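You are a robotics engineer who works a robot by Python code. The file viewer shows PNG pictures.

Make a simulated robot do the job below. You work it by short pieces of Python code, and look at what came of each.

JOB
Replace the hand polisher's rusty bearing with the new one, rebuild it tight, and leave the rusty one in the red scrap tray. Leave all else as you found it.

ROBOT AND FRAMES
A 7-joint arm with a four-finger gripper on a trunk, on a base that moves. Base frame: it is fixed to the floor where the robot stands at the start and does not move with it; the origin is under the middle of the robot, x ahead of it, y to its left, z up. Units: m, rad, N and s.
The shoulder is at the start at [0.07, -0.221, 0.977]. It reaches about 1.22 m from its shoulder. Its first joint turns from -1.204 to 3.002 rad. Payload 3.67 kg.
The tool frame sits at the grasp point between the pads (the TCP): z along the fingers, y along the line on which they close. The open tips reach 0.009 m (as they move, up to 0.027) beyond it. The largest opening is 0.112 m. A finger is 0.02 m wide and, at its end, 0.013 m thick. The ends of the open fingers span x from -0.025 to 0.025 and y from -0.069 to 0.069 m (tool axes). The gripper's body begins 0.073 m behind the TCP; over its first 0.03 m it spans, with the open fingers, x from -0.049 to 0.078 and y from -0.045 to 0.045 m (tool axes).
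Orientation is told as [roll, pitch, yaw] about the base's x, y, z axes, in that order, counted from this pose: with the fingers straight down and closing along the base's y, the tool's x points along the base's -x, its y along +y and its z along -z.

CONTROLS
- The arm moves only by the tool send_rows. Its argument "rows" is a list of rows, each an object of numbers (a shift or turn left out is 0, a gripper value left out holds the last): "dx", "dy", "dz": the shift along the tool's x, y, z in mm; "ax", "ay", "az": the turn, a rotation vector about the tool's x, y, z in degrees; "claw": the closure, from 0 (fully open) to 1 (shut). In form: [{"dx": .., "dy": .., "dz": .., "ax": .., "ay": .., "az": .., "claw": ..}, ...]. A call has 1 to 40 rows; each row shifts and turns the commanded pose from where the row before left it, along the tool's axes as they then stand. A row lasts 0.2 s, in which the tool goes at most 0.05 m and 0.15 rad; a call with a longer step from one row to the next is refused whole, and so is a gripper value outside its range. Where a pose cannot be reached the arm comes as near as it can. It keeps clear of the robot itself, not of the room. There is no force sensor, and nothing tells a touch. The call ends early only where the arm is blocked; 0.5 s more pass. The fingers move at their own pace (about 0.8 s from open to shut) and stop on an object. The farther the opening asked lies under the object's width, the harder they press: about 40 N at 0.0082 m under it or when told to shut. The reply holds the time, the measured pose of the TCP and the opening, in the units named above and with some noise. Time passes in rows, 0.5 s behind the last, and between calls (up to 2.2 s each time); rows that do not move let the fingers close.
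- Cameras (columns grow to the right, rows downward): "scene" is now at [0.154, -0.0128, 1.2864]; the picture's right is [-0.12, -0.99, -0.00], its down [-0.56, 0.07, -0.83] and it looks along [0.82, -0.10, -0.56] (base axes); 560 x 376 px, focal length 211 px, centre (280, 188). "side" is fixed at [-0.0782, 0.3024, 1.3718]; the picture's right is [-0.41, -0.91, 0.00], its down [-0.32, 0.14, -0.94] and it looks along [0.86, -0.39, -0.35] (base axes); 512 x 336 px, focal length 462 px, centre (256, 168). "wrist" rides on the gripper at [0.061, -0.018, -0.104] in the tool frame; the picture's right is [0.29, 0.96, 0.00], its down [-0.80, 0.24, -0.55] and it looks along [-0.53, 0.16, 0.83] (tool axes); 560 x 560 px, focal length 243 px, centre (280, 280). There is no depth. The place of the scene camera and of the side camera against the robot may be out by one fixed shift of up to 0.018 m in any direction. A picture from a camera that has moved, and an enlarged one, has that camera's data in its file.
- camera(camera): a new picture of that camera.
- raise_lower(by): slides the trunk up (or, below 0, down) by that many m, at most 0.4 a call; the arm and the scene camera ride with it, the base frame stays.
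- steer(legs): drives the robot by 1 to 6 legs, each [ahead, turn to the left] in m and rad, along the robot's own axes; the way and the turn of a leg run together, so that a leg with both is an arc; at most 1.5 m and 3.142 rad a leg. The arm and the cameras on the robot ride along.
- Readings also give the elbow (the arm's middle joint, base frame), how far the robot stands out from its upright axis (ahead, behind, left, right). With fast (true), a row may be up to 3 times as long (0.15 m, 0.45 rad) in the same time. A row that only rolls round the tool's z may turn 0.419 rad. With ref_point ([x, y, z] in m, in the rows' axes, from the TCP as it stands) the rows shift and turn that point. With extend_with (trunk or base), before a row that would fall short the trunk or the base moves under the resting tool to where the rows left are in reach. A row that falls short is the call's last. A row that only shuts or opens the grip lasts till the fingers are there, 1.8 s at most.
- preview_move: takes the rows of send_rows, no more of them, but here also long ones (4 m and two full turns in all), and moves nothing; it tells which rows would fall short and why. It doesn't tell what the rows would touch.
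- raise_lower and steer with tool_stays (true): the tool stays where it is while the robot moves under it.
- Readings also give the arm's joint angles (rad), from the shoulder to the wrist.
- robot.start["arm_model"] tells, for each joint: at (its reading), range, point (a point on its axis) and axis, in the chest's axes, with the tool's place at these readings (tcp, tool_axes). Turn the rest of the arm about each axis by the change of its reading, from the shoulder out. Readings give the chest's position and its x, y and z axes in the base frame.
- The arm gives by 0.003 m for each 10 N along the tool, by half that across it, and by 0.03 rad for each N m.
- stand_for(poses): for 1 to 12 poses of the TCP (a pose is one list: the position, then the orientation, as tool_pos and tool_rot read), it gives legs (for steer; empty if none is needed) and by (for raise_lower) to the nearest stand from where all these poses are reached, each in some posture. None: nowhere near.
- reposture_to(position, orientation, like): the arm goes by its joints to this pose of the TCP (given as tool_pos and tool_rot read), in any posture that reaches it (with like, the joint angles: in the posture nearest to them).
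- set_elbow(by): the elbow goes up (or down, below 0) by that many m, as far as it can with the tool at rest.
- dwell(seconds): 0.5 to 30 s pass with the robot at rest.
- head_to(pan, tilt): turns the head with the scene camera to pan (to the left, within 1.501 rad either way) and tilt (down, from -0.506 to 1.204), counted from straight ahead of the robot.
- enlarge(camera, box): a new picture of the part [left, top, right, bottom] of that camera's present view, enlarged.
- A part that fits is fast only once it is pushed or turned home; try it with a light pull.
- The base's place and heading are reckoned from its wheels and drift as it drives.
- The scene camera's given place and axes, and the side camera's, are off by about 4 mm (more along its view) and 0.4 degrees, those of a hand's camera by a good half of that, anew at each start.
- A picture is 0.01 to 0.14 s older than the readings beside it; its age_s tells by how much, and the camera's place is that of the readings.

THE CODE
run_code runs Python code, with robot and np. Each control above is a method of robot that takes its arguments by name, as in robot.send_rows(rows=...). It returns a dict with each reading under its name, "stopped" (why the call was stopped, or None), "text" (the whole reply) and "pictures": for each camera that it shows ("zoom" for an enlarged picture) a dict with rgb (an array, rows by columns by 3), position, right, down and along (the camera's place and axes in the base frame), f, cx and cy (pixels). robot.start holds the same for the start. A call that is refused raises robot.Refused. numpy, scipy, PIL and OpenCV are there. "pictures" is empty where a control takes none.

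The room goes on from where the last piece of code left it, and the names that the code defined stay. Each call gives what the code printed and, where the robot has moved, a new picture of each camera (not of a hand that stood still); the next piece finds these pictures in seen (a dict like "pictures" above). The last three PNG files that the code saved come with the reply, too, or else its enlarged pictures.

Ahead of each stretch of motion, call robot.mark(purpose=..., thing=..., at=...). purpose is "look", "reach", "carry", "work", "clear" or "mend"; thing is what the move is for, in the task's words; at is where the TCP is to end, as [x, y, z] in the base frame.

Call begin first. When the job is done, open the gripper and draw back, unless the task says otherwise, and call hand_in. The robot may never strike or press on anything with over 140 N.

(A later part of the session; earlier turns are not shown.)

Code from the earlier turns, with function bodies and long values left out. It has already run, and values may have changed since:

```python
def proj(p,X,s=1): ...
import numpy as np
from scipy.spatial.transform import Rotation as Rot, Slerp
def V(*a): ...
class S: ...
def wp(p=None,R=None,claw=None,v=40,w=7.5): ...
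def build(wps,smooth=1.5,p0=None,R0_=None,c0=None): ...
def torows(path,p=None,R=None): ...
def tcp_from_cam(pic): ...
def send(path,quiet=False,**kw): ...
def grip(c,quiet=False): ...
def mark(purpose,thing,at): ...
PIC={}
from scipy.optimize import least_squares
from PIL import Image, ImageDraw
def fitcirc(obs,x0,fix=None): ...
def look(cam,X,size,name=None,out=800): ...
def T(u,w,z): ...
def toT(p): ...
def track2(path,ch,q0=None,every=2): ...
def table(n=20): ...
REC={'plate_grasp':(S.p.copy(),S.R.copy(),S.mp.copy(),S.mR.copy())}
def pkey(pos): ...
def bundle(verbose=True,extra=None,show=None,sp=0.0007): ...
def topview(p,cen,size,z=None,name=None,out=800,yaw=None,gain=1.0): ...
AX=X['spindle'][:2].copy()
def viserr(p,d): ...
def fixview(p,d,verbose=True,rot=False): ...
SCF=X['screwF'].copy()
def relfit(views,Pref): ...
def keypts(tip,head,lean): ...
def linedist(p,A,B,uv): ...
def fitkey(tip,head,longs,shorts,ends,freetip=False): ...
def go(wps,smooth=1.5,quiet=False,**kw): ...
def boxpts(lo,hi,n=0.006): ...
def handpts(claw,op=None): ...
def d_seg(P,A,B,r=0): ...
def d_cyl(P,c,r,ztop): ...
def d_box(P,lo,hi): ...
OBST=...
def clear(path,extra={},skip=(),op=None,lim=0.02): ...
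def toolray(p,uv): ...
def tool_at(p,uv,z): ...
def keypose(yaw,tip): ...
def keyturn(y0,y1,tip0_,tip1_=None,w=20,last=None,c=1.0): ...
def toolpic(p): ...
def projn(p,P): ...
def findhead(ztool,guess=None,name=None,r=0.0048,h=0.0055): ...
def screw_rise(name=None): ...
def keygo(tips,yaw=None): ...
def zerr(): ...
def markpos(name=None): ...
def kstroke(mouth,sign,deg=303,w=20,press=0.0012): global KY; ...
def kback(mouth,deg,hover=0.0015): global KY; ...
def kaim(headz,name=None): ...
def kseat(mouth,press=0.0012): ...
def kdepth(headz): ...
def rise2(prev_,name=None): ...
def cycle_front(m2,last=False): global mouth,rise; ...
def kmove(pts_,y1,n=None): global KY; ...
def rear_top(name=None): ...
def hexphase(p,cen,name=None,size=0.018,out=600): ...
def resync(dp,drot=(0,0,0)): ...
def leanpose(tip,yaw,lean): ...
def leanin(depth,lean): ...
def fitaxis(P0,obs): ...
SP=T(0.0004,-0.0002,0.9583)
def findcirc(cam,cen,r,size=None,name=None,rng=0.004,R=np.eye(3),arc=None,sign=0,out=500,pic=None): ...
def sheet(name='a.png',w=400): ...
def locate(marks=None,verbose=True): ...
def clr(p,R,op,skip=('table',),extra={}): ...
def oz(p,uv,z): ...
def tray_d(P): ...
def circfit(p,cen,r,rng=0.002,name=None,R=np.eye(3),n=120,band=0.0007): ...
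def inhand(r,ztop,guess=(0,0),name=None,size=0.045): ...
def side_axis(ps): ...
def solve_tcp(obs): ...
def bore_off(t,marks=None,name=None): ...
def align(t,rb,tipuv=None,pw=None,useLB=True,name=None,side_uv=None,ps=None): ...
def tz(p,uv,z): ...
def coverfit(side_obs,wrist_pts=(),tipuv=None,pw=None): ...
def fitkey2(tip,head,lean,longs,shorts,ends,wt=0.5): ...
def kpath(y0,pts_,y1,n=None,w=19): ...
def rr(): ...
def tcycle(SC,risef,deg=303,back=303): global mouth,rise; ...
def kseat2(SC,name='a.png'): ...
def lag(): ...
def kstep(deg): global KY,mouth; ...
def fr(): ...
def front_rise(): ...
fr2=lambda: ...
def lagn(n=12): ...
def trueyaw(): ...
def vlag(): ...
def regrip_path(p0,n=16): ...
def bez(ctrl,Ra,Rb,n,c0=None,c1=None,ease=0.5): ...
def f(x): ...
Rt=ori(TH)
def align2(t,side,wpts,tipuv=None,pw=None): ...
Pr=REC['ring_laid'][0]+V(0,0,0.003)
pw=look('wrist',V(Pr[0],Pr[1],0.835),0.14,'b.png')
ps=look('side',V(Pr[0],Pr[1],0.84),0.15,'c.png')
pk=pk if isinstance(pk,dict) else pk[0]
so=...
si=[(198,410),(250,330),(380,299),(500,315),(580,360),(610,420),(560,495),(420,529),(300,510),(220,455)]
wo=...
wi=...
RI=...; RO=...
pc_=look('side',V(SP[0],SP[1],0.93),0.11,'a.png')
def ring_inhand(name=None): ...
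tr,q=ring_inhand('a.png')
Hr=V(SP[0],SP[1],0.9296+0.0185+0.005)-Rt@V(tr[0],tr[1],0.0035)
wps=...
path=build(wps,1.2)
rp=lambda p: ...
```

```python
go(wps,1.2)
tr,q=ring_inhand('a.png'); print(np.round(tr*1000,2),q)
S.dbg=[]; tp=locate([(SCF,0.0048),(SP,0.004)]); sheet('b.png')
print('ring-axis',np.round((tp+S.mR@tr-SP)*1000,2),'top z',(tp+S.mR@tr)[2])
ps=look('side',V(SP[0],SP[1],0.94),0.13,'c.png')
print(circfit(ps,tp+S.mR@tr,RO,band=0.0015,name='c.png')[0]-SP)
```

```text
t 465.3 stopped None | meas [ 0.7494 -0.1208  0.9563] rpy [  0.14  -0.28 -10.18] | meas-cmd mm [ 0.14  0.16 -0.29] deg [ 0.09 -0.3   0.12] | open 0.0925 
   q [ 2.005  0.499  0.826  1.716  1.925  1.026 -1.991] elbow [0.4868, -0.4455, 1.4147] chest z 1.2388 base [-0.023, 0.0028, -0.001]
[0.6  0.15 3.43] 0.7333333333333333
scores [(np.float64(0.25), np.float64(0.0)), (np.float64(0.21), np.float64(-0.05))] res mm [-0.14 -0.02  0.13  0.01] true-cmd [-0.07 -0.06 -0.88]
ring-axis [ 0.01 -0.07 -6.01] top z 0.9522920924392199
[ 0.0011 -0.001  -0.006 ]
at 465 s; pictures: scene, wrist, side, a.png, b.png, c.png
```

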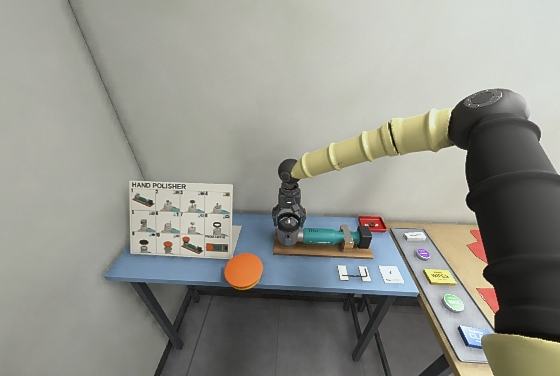

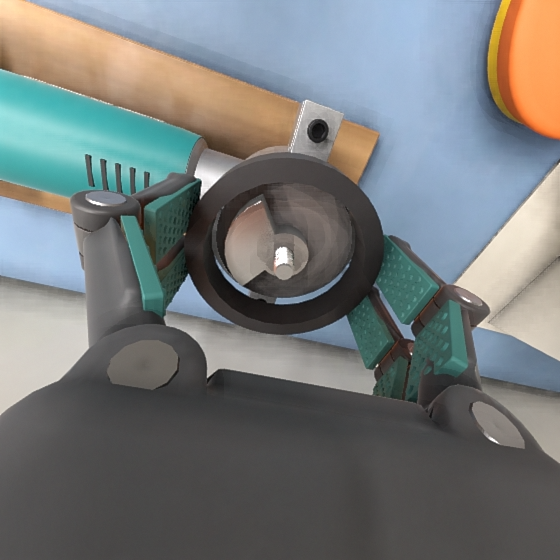

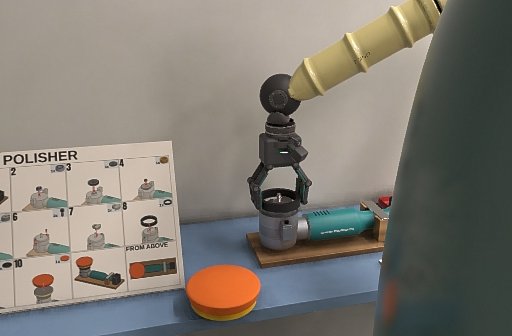

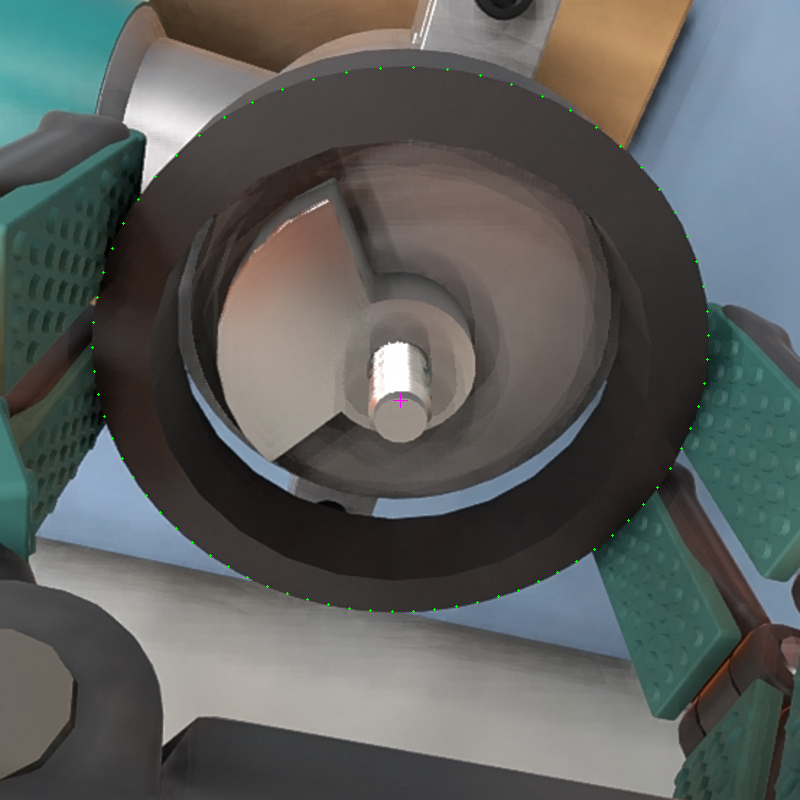

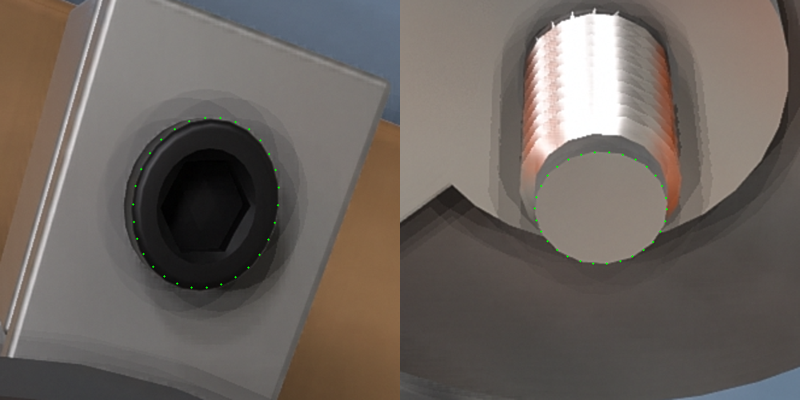

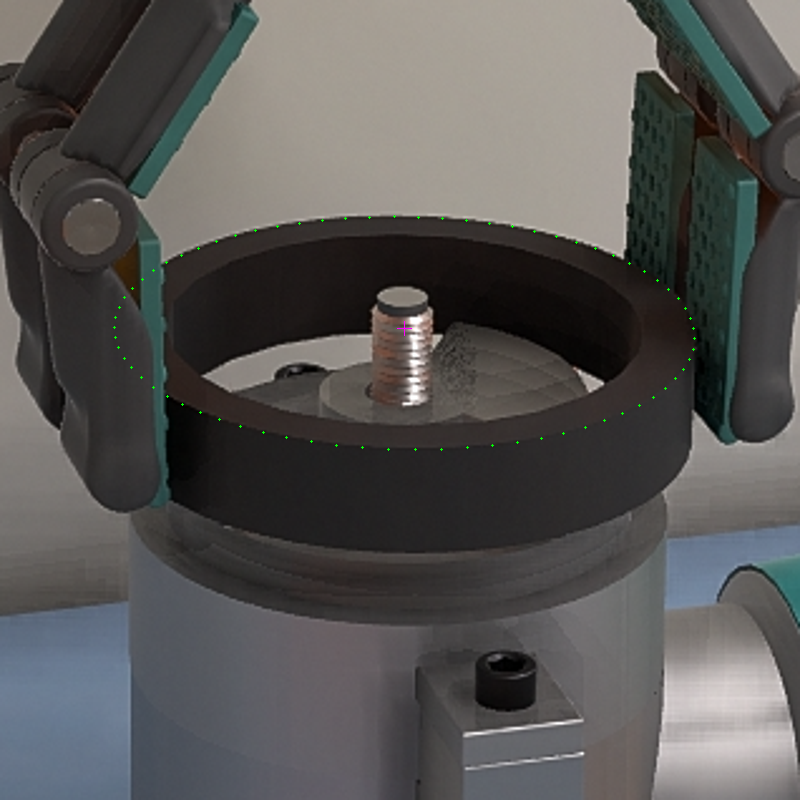

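```python
p1=S.p+V(-0.0002,0.0004,0); zhome=S.p[2]-0.0116
mark('work','black ring',V(p1[0],p1[1],zhome))
go([wp(p1+V(0,0,-0.002),v=2),wp(V(p1[0],p1[1],zhome-0.001),v=3)],smooth=0.5)
S.dbg=[]; tp=locate([(SCF,0.0048),(SP,0.004)]); print('top z',(tp+S.mR@tr)[2])
if (tp+S.mR@tr)[2]<0.9425:
    go([wp(V(p1[0],p1[1],zhome-0.008),v=4)],smooth=0.5)
    tp=locate([(SCF,0.0048),(SP,0.004)]); print('top z',(tp+S.mR@tr)[2])
ps=look('side',V(SP[0],SP[1],0.94),0.13,'c.png'); PIC['ring_pressed']=ps
```

```text
t 466.8 stopped None | meas [ 0.7495 -0.1211  0.9435] rpy [  0.16  -0.22 -10.21] | meas-cmd mm [ 0.45 -0.53 -0.54] deg [ 0.12 -0.24  0.09] | open 0.0925 
   q [ 1.99   0.494  0.82   1.71   1.915  1.012 -1.986] elbow [0.4903, -0.4443, 1.4094] chest z 1.2388 base [-0.023, 0.0028, -0.001]
scores [(np.float64(0.25), np.float64(0.0)), (np.float64(0.19), np.float64(-0.05))] res mm [-0.14 -0.02  0.17  0.03] true-cmd [ 0.7   0.34 -0.38]
top z 0.9401907711920666
t 467.7 stopped None | meas [ 0.7498 -0.1211  0.9426] rpy [  0.07  -0.12 -10.27] | meas-cmd mm [ 0.74 -0.52  5.62] deg [ 0.04 -0.13  0.03] | open 0.0925 
   q [ 1.986  0.492  0.82   1.707  1.913  1.012 -1.988] elbow [0.4887, -0.4432, 1.4089] chest z 1.2396 base [-0.023, 0.0028, -0.001]
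scores [(np.float64(0.25), np.float64(0.0)), (np.float64(0.19), np.float64(-0.05))] res mm [-0.15 -0.01  0.17  0.01] true-cmd [0.46 0.01 4.82]
top z 0.9383901942389897
at 468 s; pictures: scene, wrist, side, c.png
```

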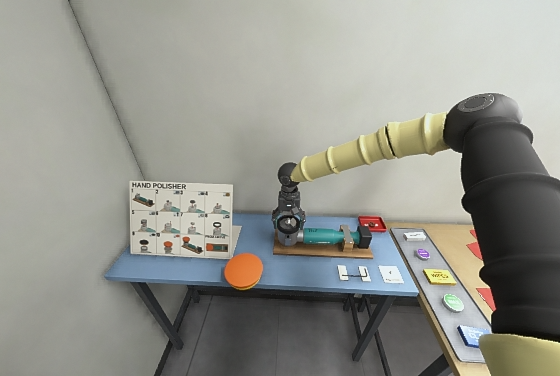

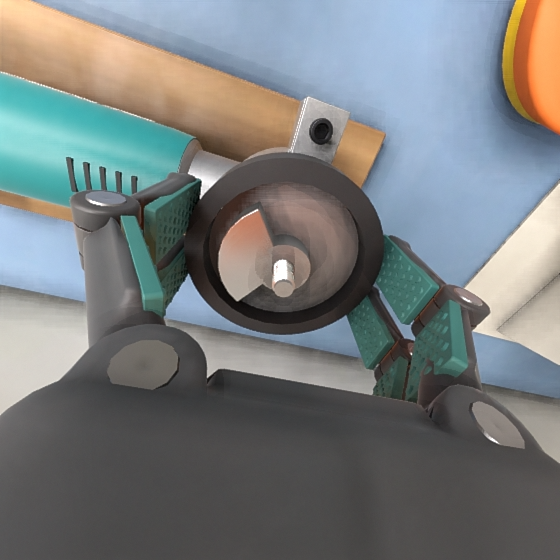

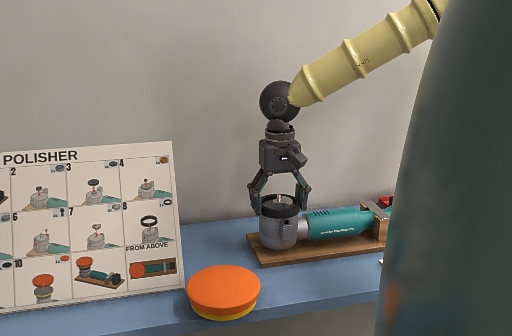

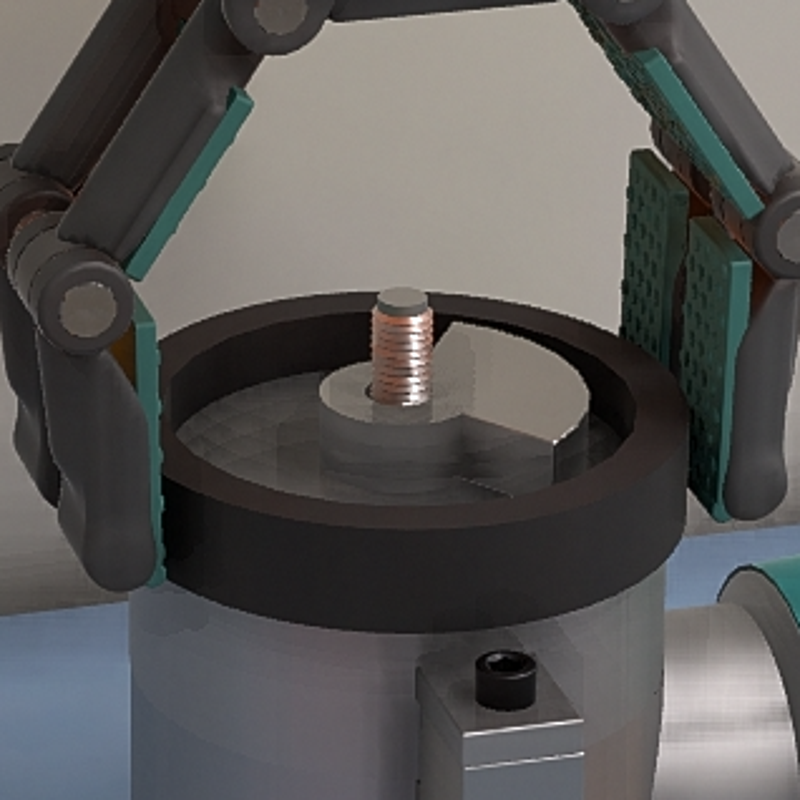

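```python
def ring_z():
    p=look('side',V(SP[0],SP[1],0.94),0.13); g=np.asarray(p['rgb']).astype(float).mean(2)
    out=[]
    for u0 in (300,500):
        col=g[:,u0:u0+20].mean(1); th=(col[230:250].mean()+45)/2; i=np.where(col[240:]<th)[0].min()+240; out.append(i-(th-col[i])/(col[i-1]-col[i]))
    return np.array(out)/5.66
z0=ring_z(); zc=S.p[2]+0.0055
go([wp(V(S.p[0],S.p[1],zc+0.0018),v=4)],smooth=0.4)
print('ring rose mm',z0-ring_z())
S.dbg=[]; tp=locate([(SCF,0.0048),(SP,0.004)])
```

```text
t 468.6 stopped None | meas [ 0.7497 -0.1211  0.9427] rpy [  0.05  -0.1  -10.27] | meas-cmd mm [ 0.71 -0.54 -1.6 ] deg [ 0.03 -0.11  0.03] | open 0.0925 
   q [ 1.988  0.494  0.82   1.71   1.911  1.014 -1.984] elbow [0.4878, -0.4445, 1.4066] chest z 1.239 base [-0.023, 0.0028, -0.001]
ring rose mm [0.0007 0.0136]
scores [(np.float64(0.25), np.float64(0.0)), (np.float64(0.19), np.float64(-0.05))] res mm [-0.15 -0.02  0.18  0.01] true-cmd [ 0.37  0.   -2.34]
at 469 s; pictures: scene, wrist, side, 1564_zoom.png, 1566_zoom.png, 1568_zoom.png
```

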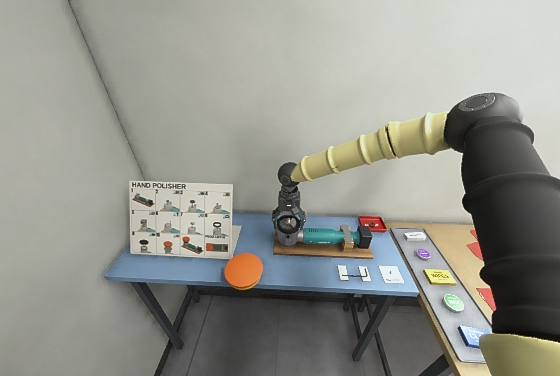

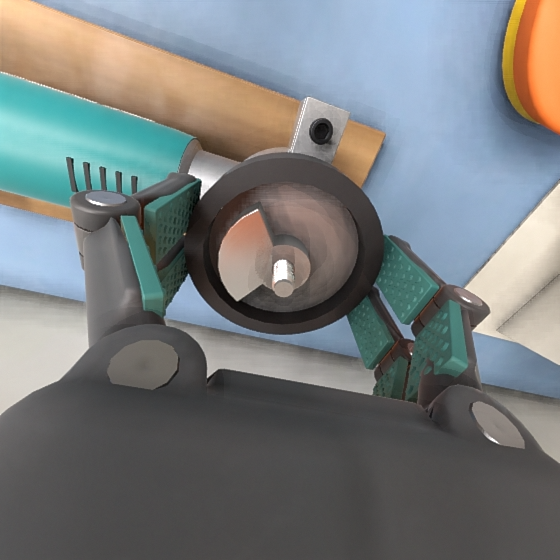

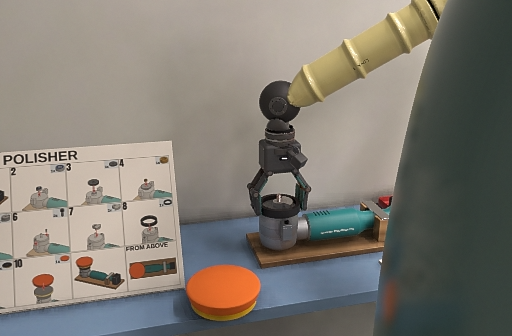

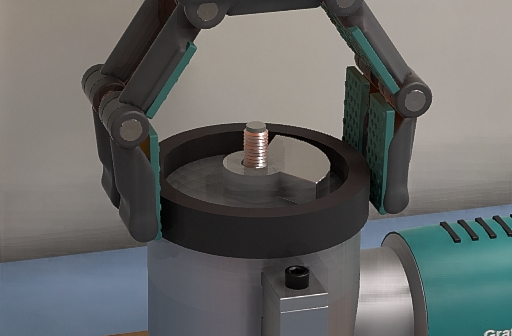

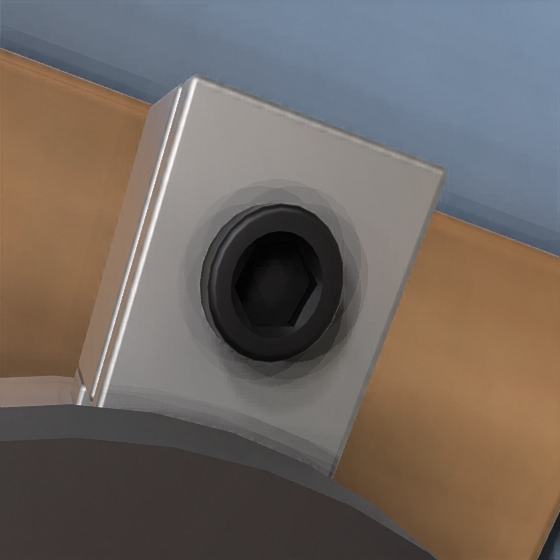

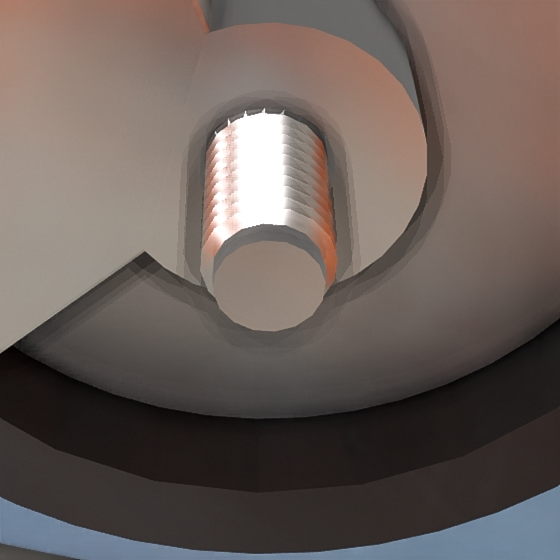

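```python
go([wp(S.p+V(0,0,0.0013),v=2)],smooth=0.2)
print('ring rose mm',z0-ring_z())
S.dbg=[]; tp=locate([(SCF,0.0048),(SP,0.004)]); ps=look('side',V(SP[0],SP[1],0.94),0.13,'c.png')
```

```text
t 469.0 stopped None | meas [ 0.7498 -0.1212  0.9427] rpy [  0.07  -0.1  -10.27] | meas-cmd mm [ 0.81 -0.61 -2.9 ] deg [ 0.05 -0.11  0.03] | open 0.0925 
   q [ 1.988  0.494  0.82   1.71   1.911  1.012 -1.984] elbow [0.4857, -0.4448, 1.4069] chest z 1.2391 base [-0.023, 0.0028, -0.001]
ring rose mm [0.0014 0.0165]
scores [(np.float64(0.25), np.float64(0.0)), (np.float64(0.19), np.float64(-0.05))] res mm [-0.15 -0.02  0.18  0.01] true-cmd [ 0.47  0.   -3.76]
at 469 s; pictures: scene, wrist, side, c.png
```

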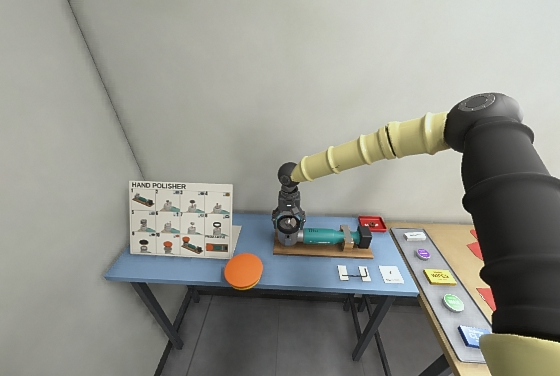

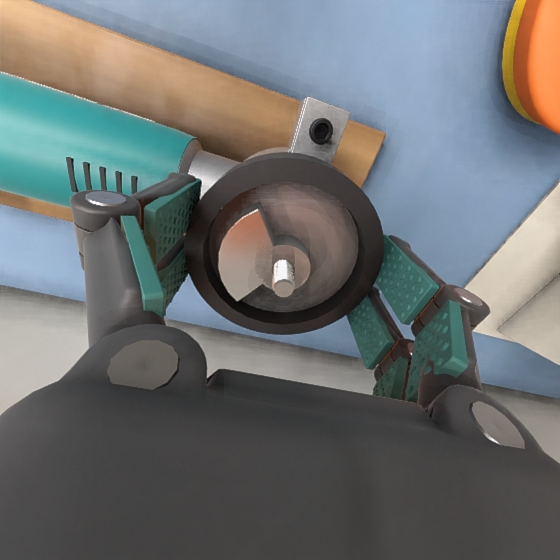

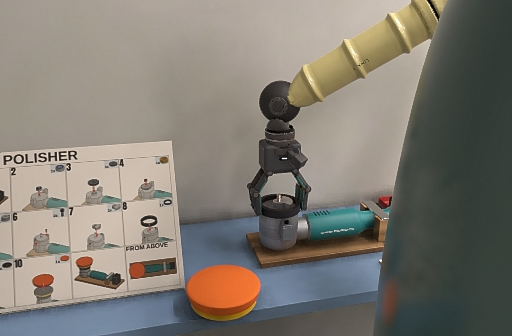

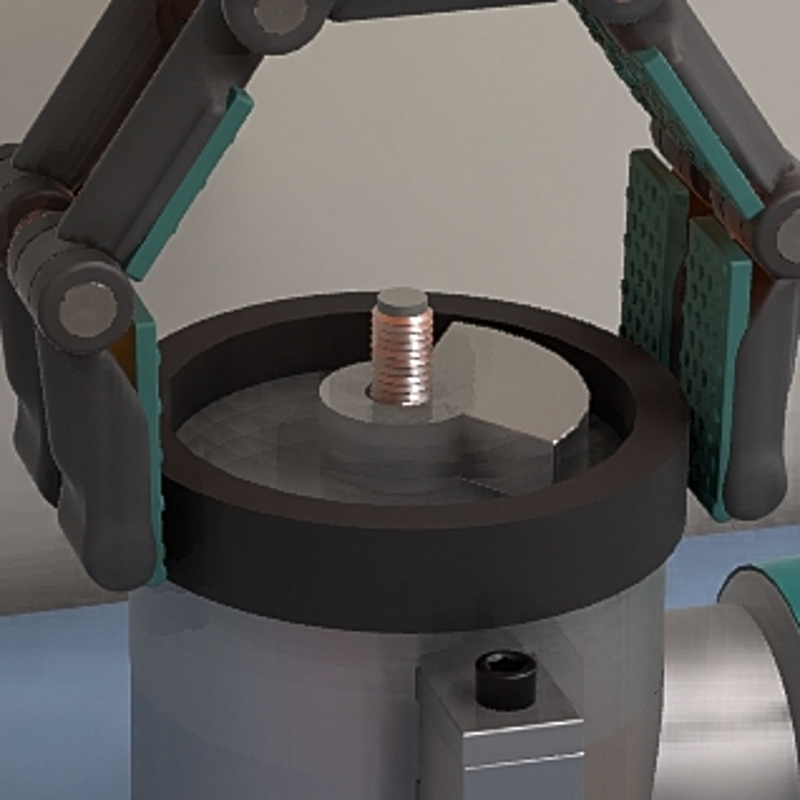

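```python
OBST['ring']=lambda P:d_cyl(P,AX,0.047,0.94)
pl_c=T(-0.17,0.16,0.8545)
pc=look('scene',pl_c,0.2,'a.png'); ps=look('side',pl_c,0.2,'b.png')
Pp,Rp=REC['plate_laid'][0].copy(),REC['plate_laid'][1].copy()
pre=Pp-Rp[:,2]*0.04
p0=S.p-V(0,0,0.003)
path=[(p0+V(0,0,0.012),Rt,0.03),(p0+V(0,0,0.035),Rt,0.05)]+bez([p0+V(0,0,0.05),p0+V(-0.10,0.03,0.10),pre+V(-0.05,0,0.16),pre],Rt,Rp,24,0.05,0.52)
print(np.round([np.linalg.norm([r.get(k,0) for k in('ax','ay','az')]) for r in torows(path)],1),np.round([np.linalg.norm([r.get(k,0) for k in('dx','dy','dz')]) for r in torows(path)]))
c0=S.c;S.c=0.03; m=clear(path,lim=0.04); S.c=c0
ch=np.array(S.last['chest position'])
Gs,Rsp=REC['plate_grasp'][0].copy(),REC['plate_grasp'][1].copy()
path2=[(Pp,Rp,0.52)]+bez([Pp,Pp+V(0,0,0.2),Gs+V(-0.06,0.08,0.04),Gs+V(0,0,0.025)],Rp,Rsp,10,1,1)+[(Gs,Rsp,1)]
qs,e,el=track2(path+path2,ch,S.q,every=1); print(np.round(qs[::3],2)); print(np.round(el[::4],2),np.max(e))
print(robot.preview_move(rows=torows(path+path2))['text'])
```

```text
[0.  0.  2.9 3.5 4.  4.5 4.9 5.3 5.6 5.9 6.1 6.3 6.4 6.4 6.4 6.4 6.3 6.1 5.9 5.6 5.3 4.9 2.5 0.  0.  0. ] [ 9. 23. 20. 10. 12. 14. 16. 18. 20. 21. 22. 23. 23. 23. 23. 22. 21. 20. 18. 17. 16. 16. 15. 14. 13. 11.]
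clearance mm {'body': (39.3, 0), 'head': (14.0, 0), 'plate': (21.2, 25), 'cw': (23.5, 0), 'ring': (7.5, 0)} of 26
[[ 2.    0.5   0.83  1.72  1.92  1.03 -1.99]
 [ 2.08  0.55  0.84  1.82  1.9   0.97 -1.88]
 [ 2.15  0.61  0.8   2.01  1.68  0.78 -1.53]
 [ 2.11  0.7   0.86  2.23  1.13  0.75 -0.91]
 [ 1.87  0.75  1.03  2.44  0.55  1.03 -0.35]
 [ 1.64  0.57  1.03  2.46  0.09  1.43  0.05]
 [ 1.46  0.39  0.92  2.46 -0.26  1.87  0.28]
 [ 1.08  0.41  1.09  2.32 -0.71  1.96  0.13]
 [ 1.01  0.4   1.09  2.22 -0.79  1.94  0.17]
 [ 1.06  0.42  1.15  2.21 -0.71  1.88  0.18]
 [ 1.18  0.51  1.26  2.36 -0.57  1.88  0.09]
 [ 1.25  0.7   1.3   2.36 -0.49  1.72  0.15]
 [ 1.28  0.83  1.29  2.3  -0.49  1.55  0.22]]
[[ 0.49 -0.45  1.41]
 [ 0.45 -0.48  1.45]
 [ 0.42 -0.52  1.45]
 [ 0.44 -0.55  1.34]
 [ 0.52 -0.44  1.22]
 [ 0.5  -0.4   1.04]
 [ 0.46 -0.4   0.96]
 [ 0.48 -0.41  1.01]
 [ 0.46 -0.5   1.09]
 [ 0.41 -0.58  1.12]] 0.03149512672692194
would fall short: row 16, 17, 18, 19, 20 (row 16: joint 4 at its end (1 is at the shoulder); short by 0.022 m and 0.105 rad; another posture of the arm reaches the last pose; with extend_with the robot looks for a place from which the rows are in reach)
at 469 s; pictures: scene, wrist, side, a.png, b.png
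```

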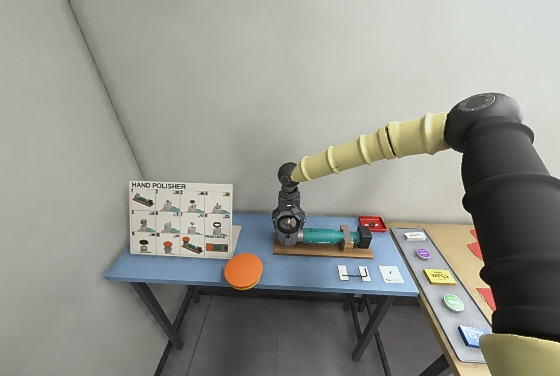

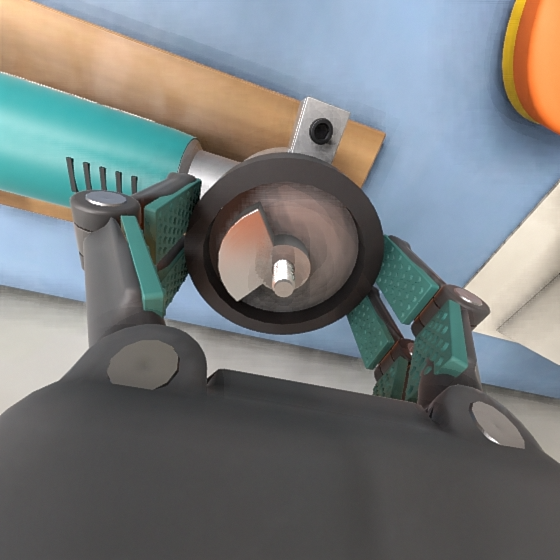

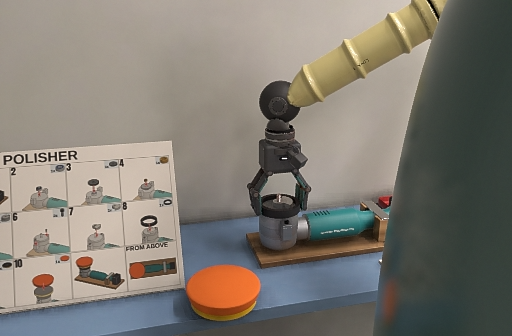

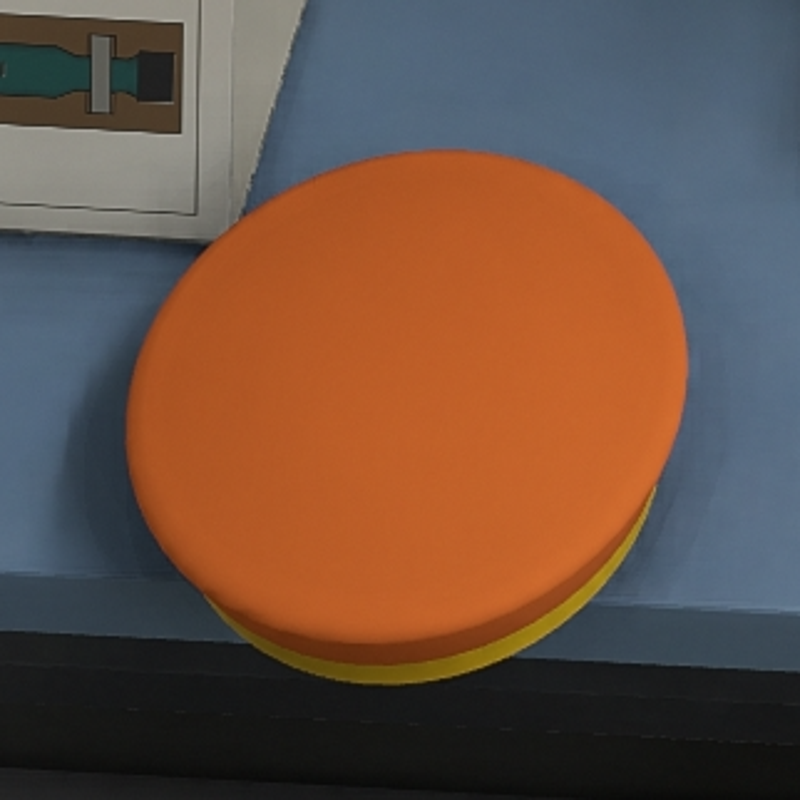

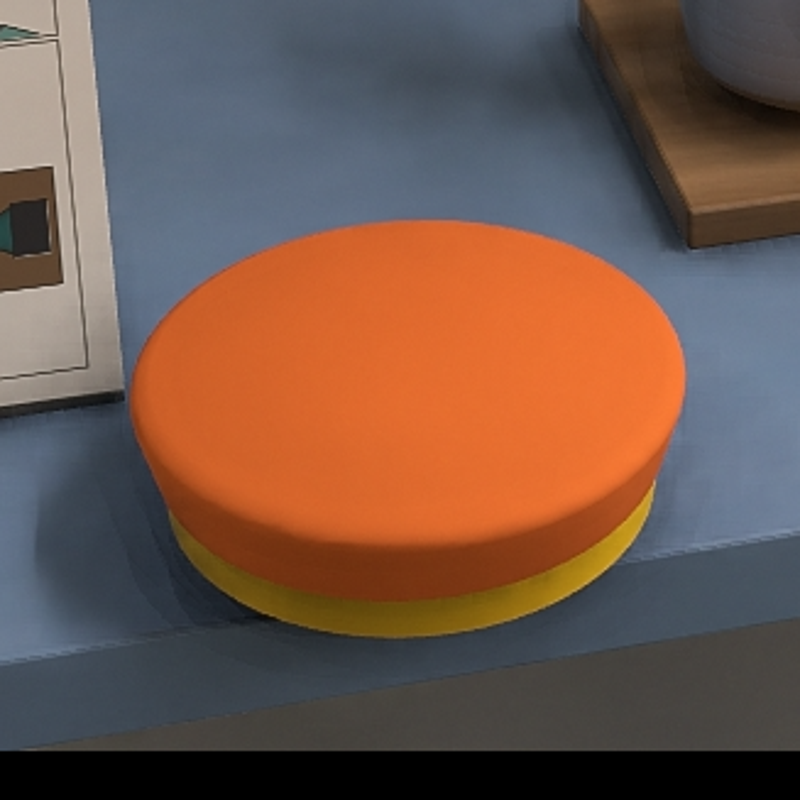

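```python
def bez2(ctrl,Ra,Rb,n,c0,c1,pw_=1.0,b0=0.0,b1=1.0,ease=0.5):
    ctrl=np.array(ctrl); sl=Slerp([0,1],Rot.from_matrix([Ra,Rb])); out=[]
    for s in np.linspace(0,1,n+1)[1:]:
        a=(1-ease)*s+ease*(3*s**2-2*s**3)
        p=(1-a)**3*ctrl[0]+3*(1-a)**2*a*ctrl[1]+3*(1-a)*a**2*ctrl[2]+a**3*ctrl[3]
        b=np.clip((a-b0)/(b1-b0),0,1)**pw_
        out.append((p,sl(b).as_matrix(),c0+(c1-c0)*a))
    return out
c0=S.c;S.c=0.03
for c2,b0,pw_ in ((V(0,0,0.10),0.1,1.0),(V(0,0,0.10),0.2,1.0),(V(0,0.03,0.08),0.1,1.0),(V(-0.01,0.03,0.11),0.15,1.0)):
    path=[(p0+V(0,0,0.012),Rt,0.03),(p0+V(0,0,0.032),Rt,0.05)]+bez2([p0+V(0,0,0.045),p0+V(-0.12,0.06,0.06),pre+c2,pre],Rt,Rp,24,0.05,0.52,pw_,b0)
    m=clear(path[1:],lim=0.03)
    qs,e,el=track2(path,ch,S.q,every=1); print(c2,b0,'q4 max',qs[:,3].max().round(2),'q6 max',qs[:,5].max().round(2),np.max(e).round(4),qs[-1].round(2), max(np.linalg.norm([r.get(k,0) for k in('ax','ay','az')]) for r in torows(path)).round(1))
S.c=c0
```

```text
clearance mm {'head': (20.5, 0), 'plate': (19.9, 18), 'cw': (23.2, 0), 'ring': (10.4, 0)} of 25
[0.  0.  0.1] 0.1 q4 max 2.46 q6 max 1.96 0.0 [ 1.04  0.38  1.04  2.2  -0.76  1.96  0.23] 6.4
clearance mm {'head': (20.5, 0), 'plate': (21.2, 24), 'cw': (23.2, 0), 'ring': (10.4, 0)} of 25
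[0.  0.  0.1] 0.2 q4 max 2.46 q6 max 1.96 0.0 [ 1.04  0.38  1.04  2.2  -0.76  1.96  0.23] 7.3
clearance mm {'head': (20.5, 0), 'plate': (14.0, 17), 'cw': (23.2, 0), 'ring': (10.4, 0)} of 25
[0.   0.03 0.08] 0.1 q4 max 2.44 q6 max 1.96 0.0 [ 1.04  0.38  1.04  2.2  -0.76  1.96  0.23] 6.4
clearance mm {'head': (20.5, 0), 'plate': (21.1, 19), 'cw': (23.2, 0), 'ring': (10.4, 0)} of 25
[-0.01  0.03  0.11] 0.15 q4 max 2.46 q6 max 1.96 0.0 [ 1.04  0.38  1.04  2.2  -0.76  1.96  0.23] 6.8
at 469 s; pictures: none, as the robot has not moved
```

```python
path=[(p0+V(0,0,0.012),Rt,0.03),(p0+V(0,0,0.032),Rt,0.05)]+bez2([p0+V(0,0,0.045),p0+V(-0.12,0.06,0.06),pre+V(0,0.015,0.095),pre],Rt,Rp,23,0.05,0.52,1.0,0.15)
txt=robot.preview_move(rows=torows(path+path2))['text']; print(txt)
if 'every row' in txt:
    mark('clear','black ring',p0+V(0,0,0.05))
    send([(p0,Rt,1.0),(p0,Rt,0.1),(p0,Rt,0.03)],quiet=True); print('ring rose',z0-ring_z(),S.open)
    mark('reach','backing plate with pad',Pp)
    send(path)
    pw=look('wrist',T(-0.2,0.155,0.845),0.14,'a.png'); ps=look('side',T(-0.22,0.15,0.845),0.16,'b.png')
    pk=PIC['plate_laid_w']; pk=pk if isinstance(pk,dict) else pk[0]; Image.fromarray(np.asarray(pk['rgb']).astype(np.uint8)).save('c.png')
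```

```text
every row is in reach
ring rose [-0.0002  0.014 ] 0.1085
t 475.9 stopped None | meas [0.4962 0.0563 0.8463] rpy [ 90.01   0.41 -84.95] | meas-cmd mm [ 1.62  0.24 -0.2 ] deg [0.41 0.02 0.05] | open 0.0532 
   q [ 1.084  0.358  1.002  2.196 -0.719  1.984  0.274] elbow [0.4801, -0.3775, 0.9875] chest z 1.2375 base [-0.023, 0.0028, -0.001]
at 476 s; pictures: scene, wrist, side, a.png, b.png, c.png
```

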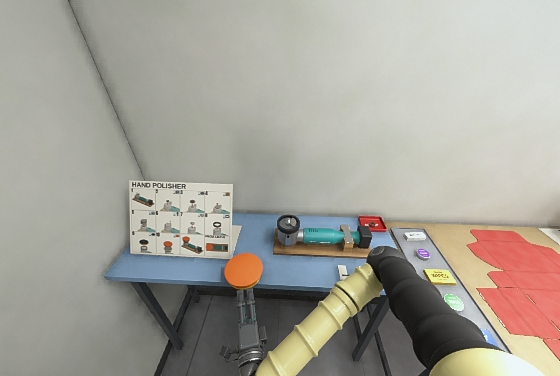

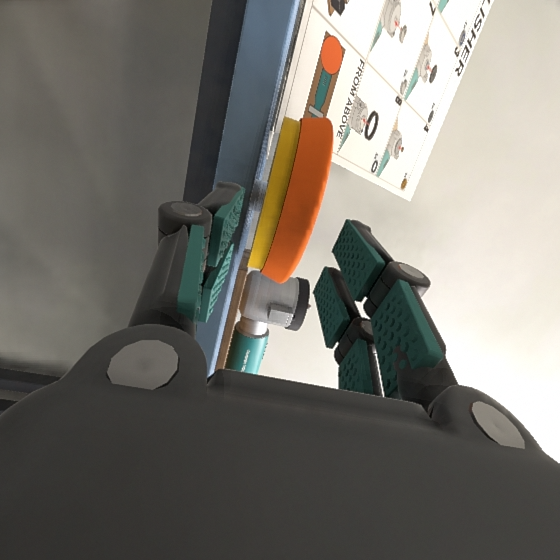

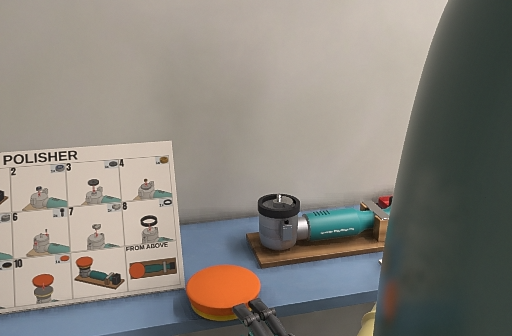

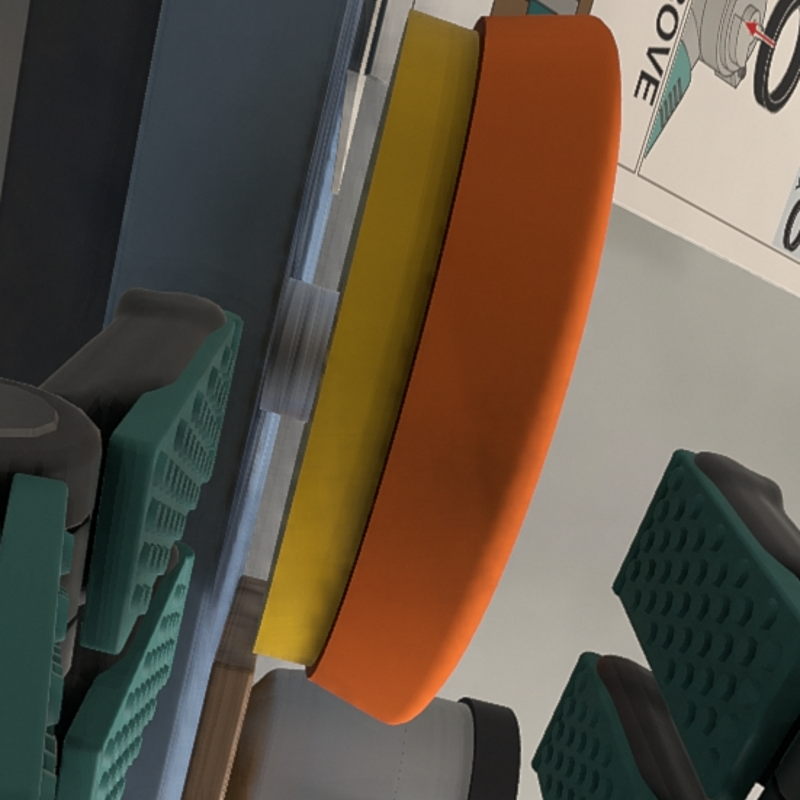

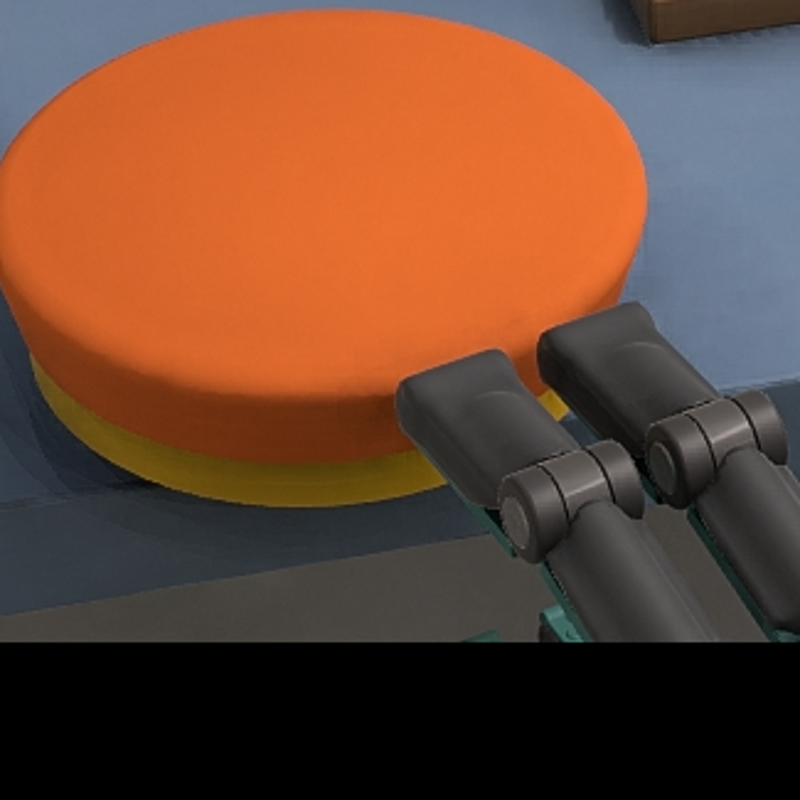

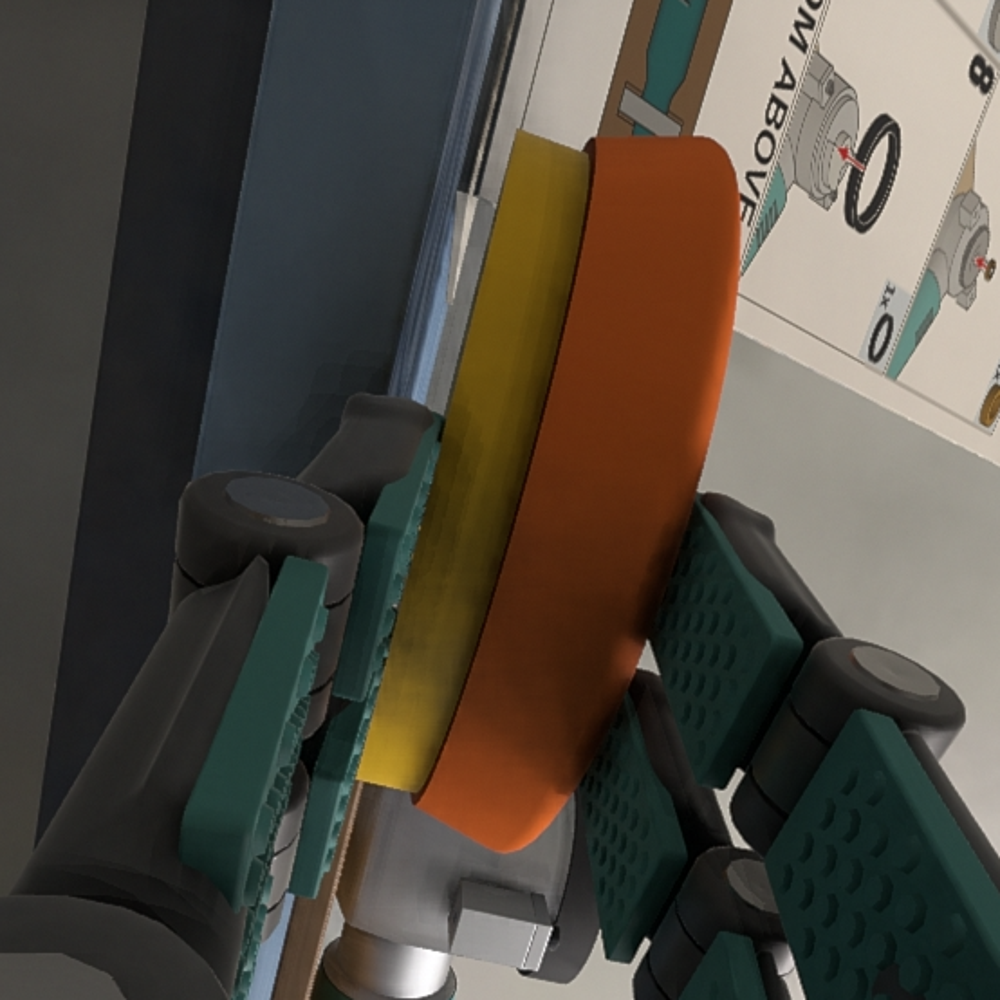

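```python
ys=[(32,360),(60,420),(130,470),(220,499),(310,507),(400,497),(445,486),(565,420)]
xs,es=fitcirc([(ps,ys,1)],[0.61,0.067,0.83,0.062],{2:0.830}); print(xs,es); RY=xs[3]
def tangents(cam,c,R):
    d=V(c[0]-cam[0],c[2]-cam[2]); L=np.linalg.norm(d); a=np.arcsin(R/L); t=np.sqrt(L*L-R*R); out=[]
    for sg in (1,-1):
        th=np.arctan2(d[1],d[0])+sg*a; out.append(V(cam[0]+t*np.cos(th),c[1],cam[2]+t*np.sin(th)))
    return sorted(out,key=lambda v:-v[0])
def intool(p,mp,mR):
    q=dict(p); q['position']=mR.T@(p['position']-mp)
    for k in ('right','down','along'): q[k]=mR.T@p[k]
    return q
def discfit(q,uvs,R,x0=(0,-0.017,0.08)):
    def f(x): return np.concatenate([proj(q,P_)-np.array(uv) for P_,uv in zip(tangents(q['position'],x,R),uvs)])
    s=least_squares(f,np.array(x0),x_scale=0.001); return s.x,s.fun.round(1)
now=discfit(intool(pw,S.mp,S.mR),[(410,10),(253,652)],RY); print('now',np.round(now[0]*1000,2),now[1])
mp0,mR0=tcp_from_cam(pk['raw']); ref=discfit(intool(pk,mp0,mR0),[(519,129),(358,780)],RY); print('held',np.round(ref[0]*1000,2),ref[1])
print('world',S.mp+S.mR@now[0])
```

```text
[0.6108 0.0635 0.83   0.0622] 0.12118948700935994
now [ -3.03 -15.53 120.91] [ 2.1  0.5 -2.5 -0.6]
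held [ -1.91 -16.26  81.2 ] [ 0.9  0.2 -1.1 -0.3]
world [0.6169 0.064  0.8308]
at 476 s; pictures: none, as the robot has not moved
```

```python
d=now[0]-ref[0]
go([wp(S.p+S.R@d,claw=0.56,v=14)],smooth=0.8,quiet=True)
pw=look('wrist',T(-0.2,0.155,0.845),0.14,'a.png')
send([(S.p,S.R,c_) for c_ in (0.62,0.67,0.72)],quiet=True); grip(1.0)
pw=look('wrist',T(-0.2,0.155,0.845),0.14,'b.png')
mark('carry','backing plate with pad',Gs)
del OBST['plate']
go([wp(S.p+V(0,0,0.02),v=10)],smooth=0.6)
pw=look('wrist',T(-0.2,0.155,0.865),0.16,'c.png')
```

```text
t 483.4 stopped None | meas [0.5352 0.0585 0.8463] rpy [ 89.77   0.04 -85.27] | meas-cmd mm [ 0.93  0.09 -0.98] deg [ 0.02  0.23 -0.27] | open 0.0347 
   q [ 0.995  0.429  1.159  2.15  -0.757  1.827  0.192] elbow [0.4477, -0.4075, 0.9619] chest z 1.2391 base [-0.023, 0.0028, -0.001]
t 484.6 stopped None | meas [0.5358 0.0584 0.8675] rpy [ 89.62  -0.06 -85.22] | meas-cmd mm [1.52 0.03 0.26] deg [-0.09  0.37 -0.22] | open 0.0347 
   q [ 0.958  0.452  1.23   2.183 -0.771  1.798  0.124] elbow [0.435, -0.418, 0.9495] chest z 1.2393 base [-0.023, 0.0028, -0.001]
at 485 s; pictures: scene, wrist, side, a.png, b.png, c.png
```

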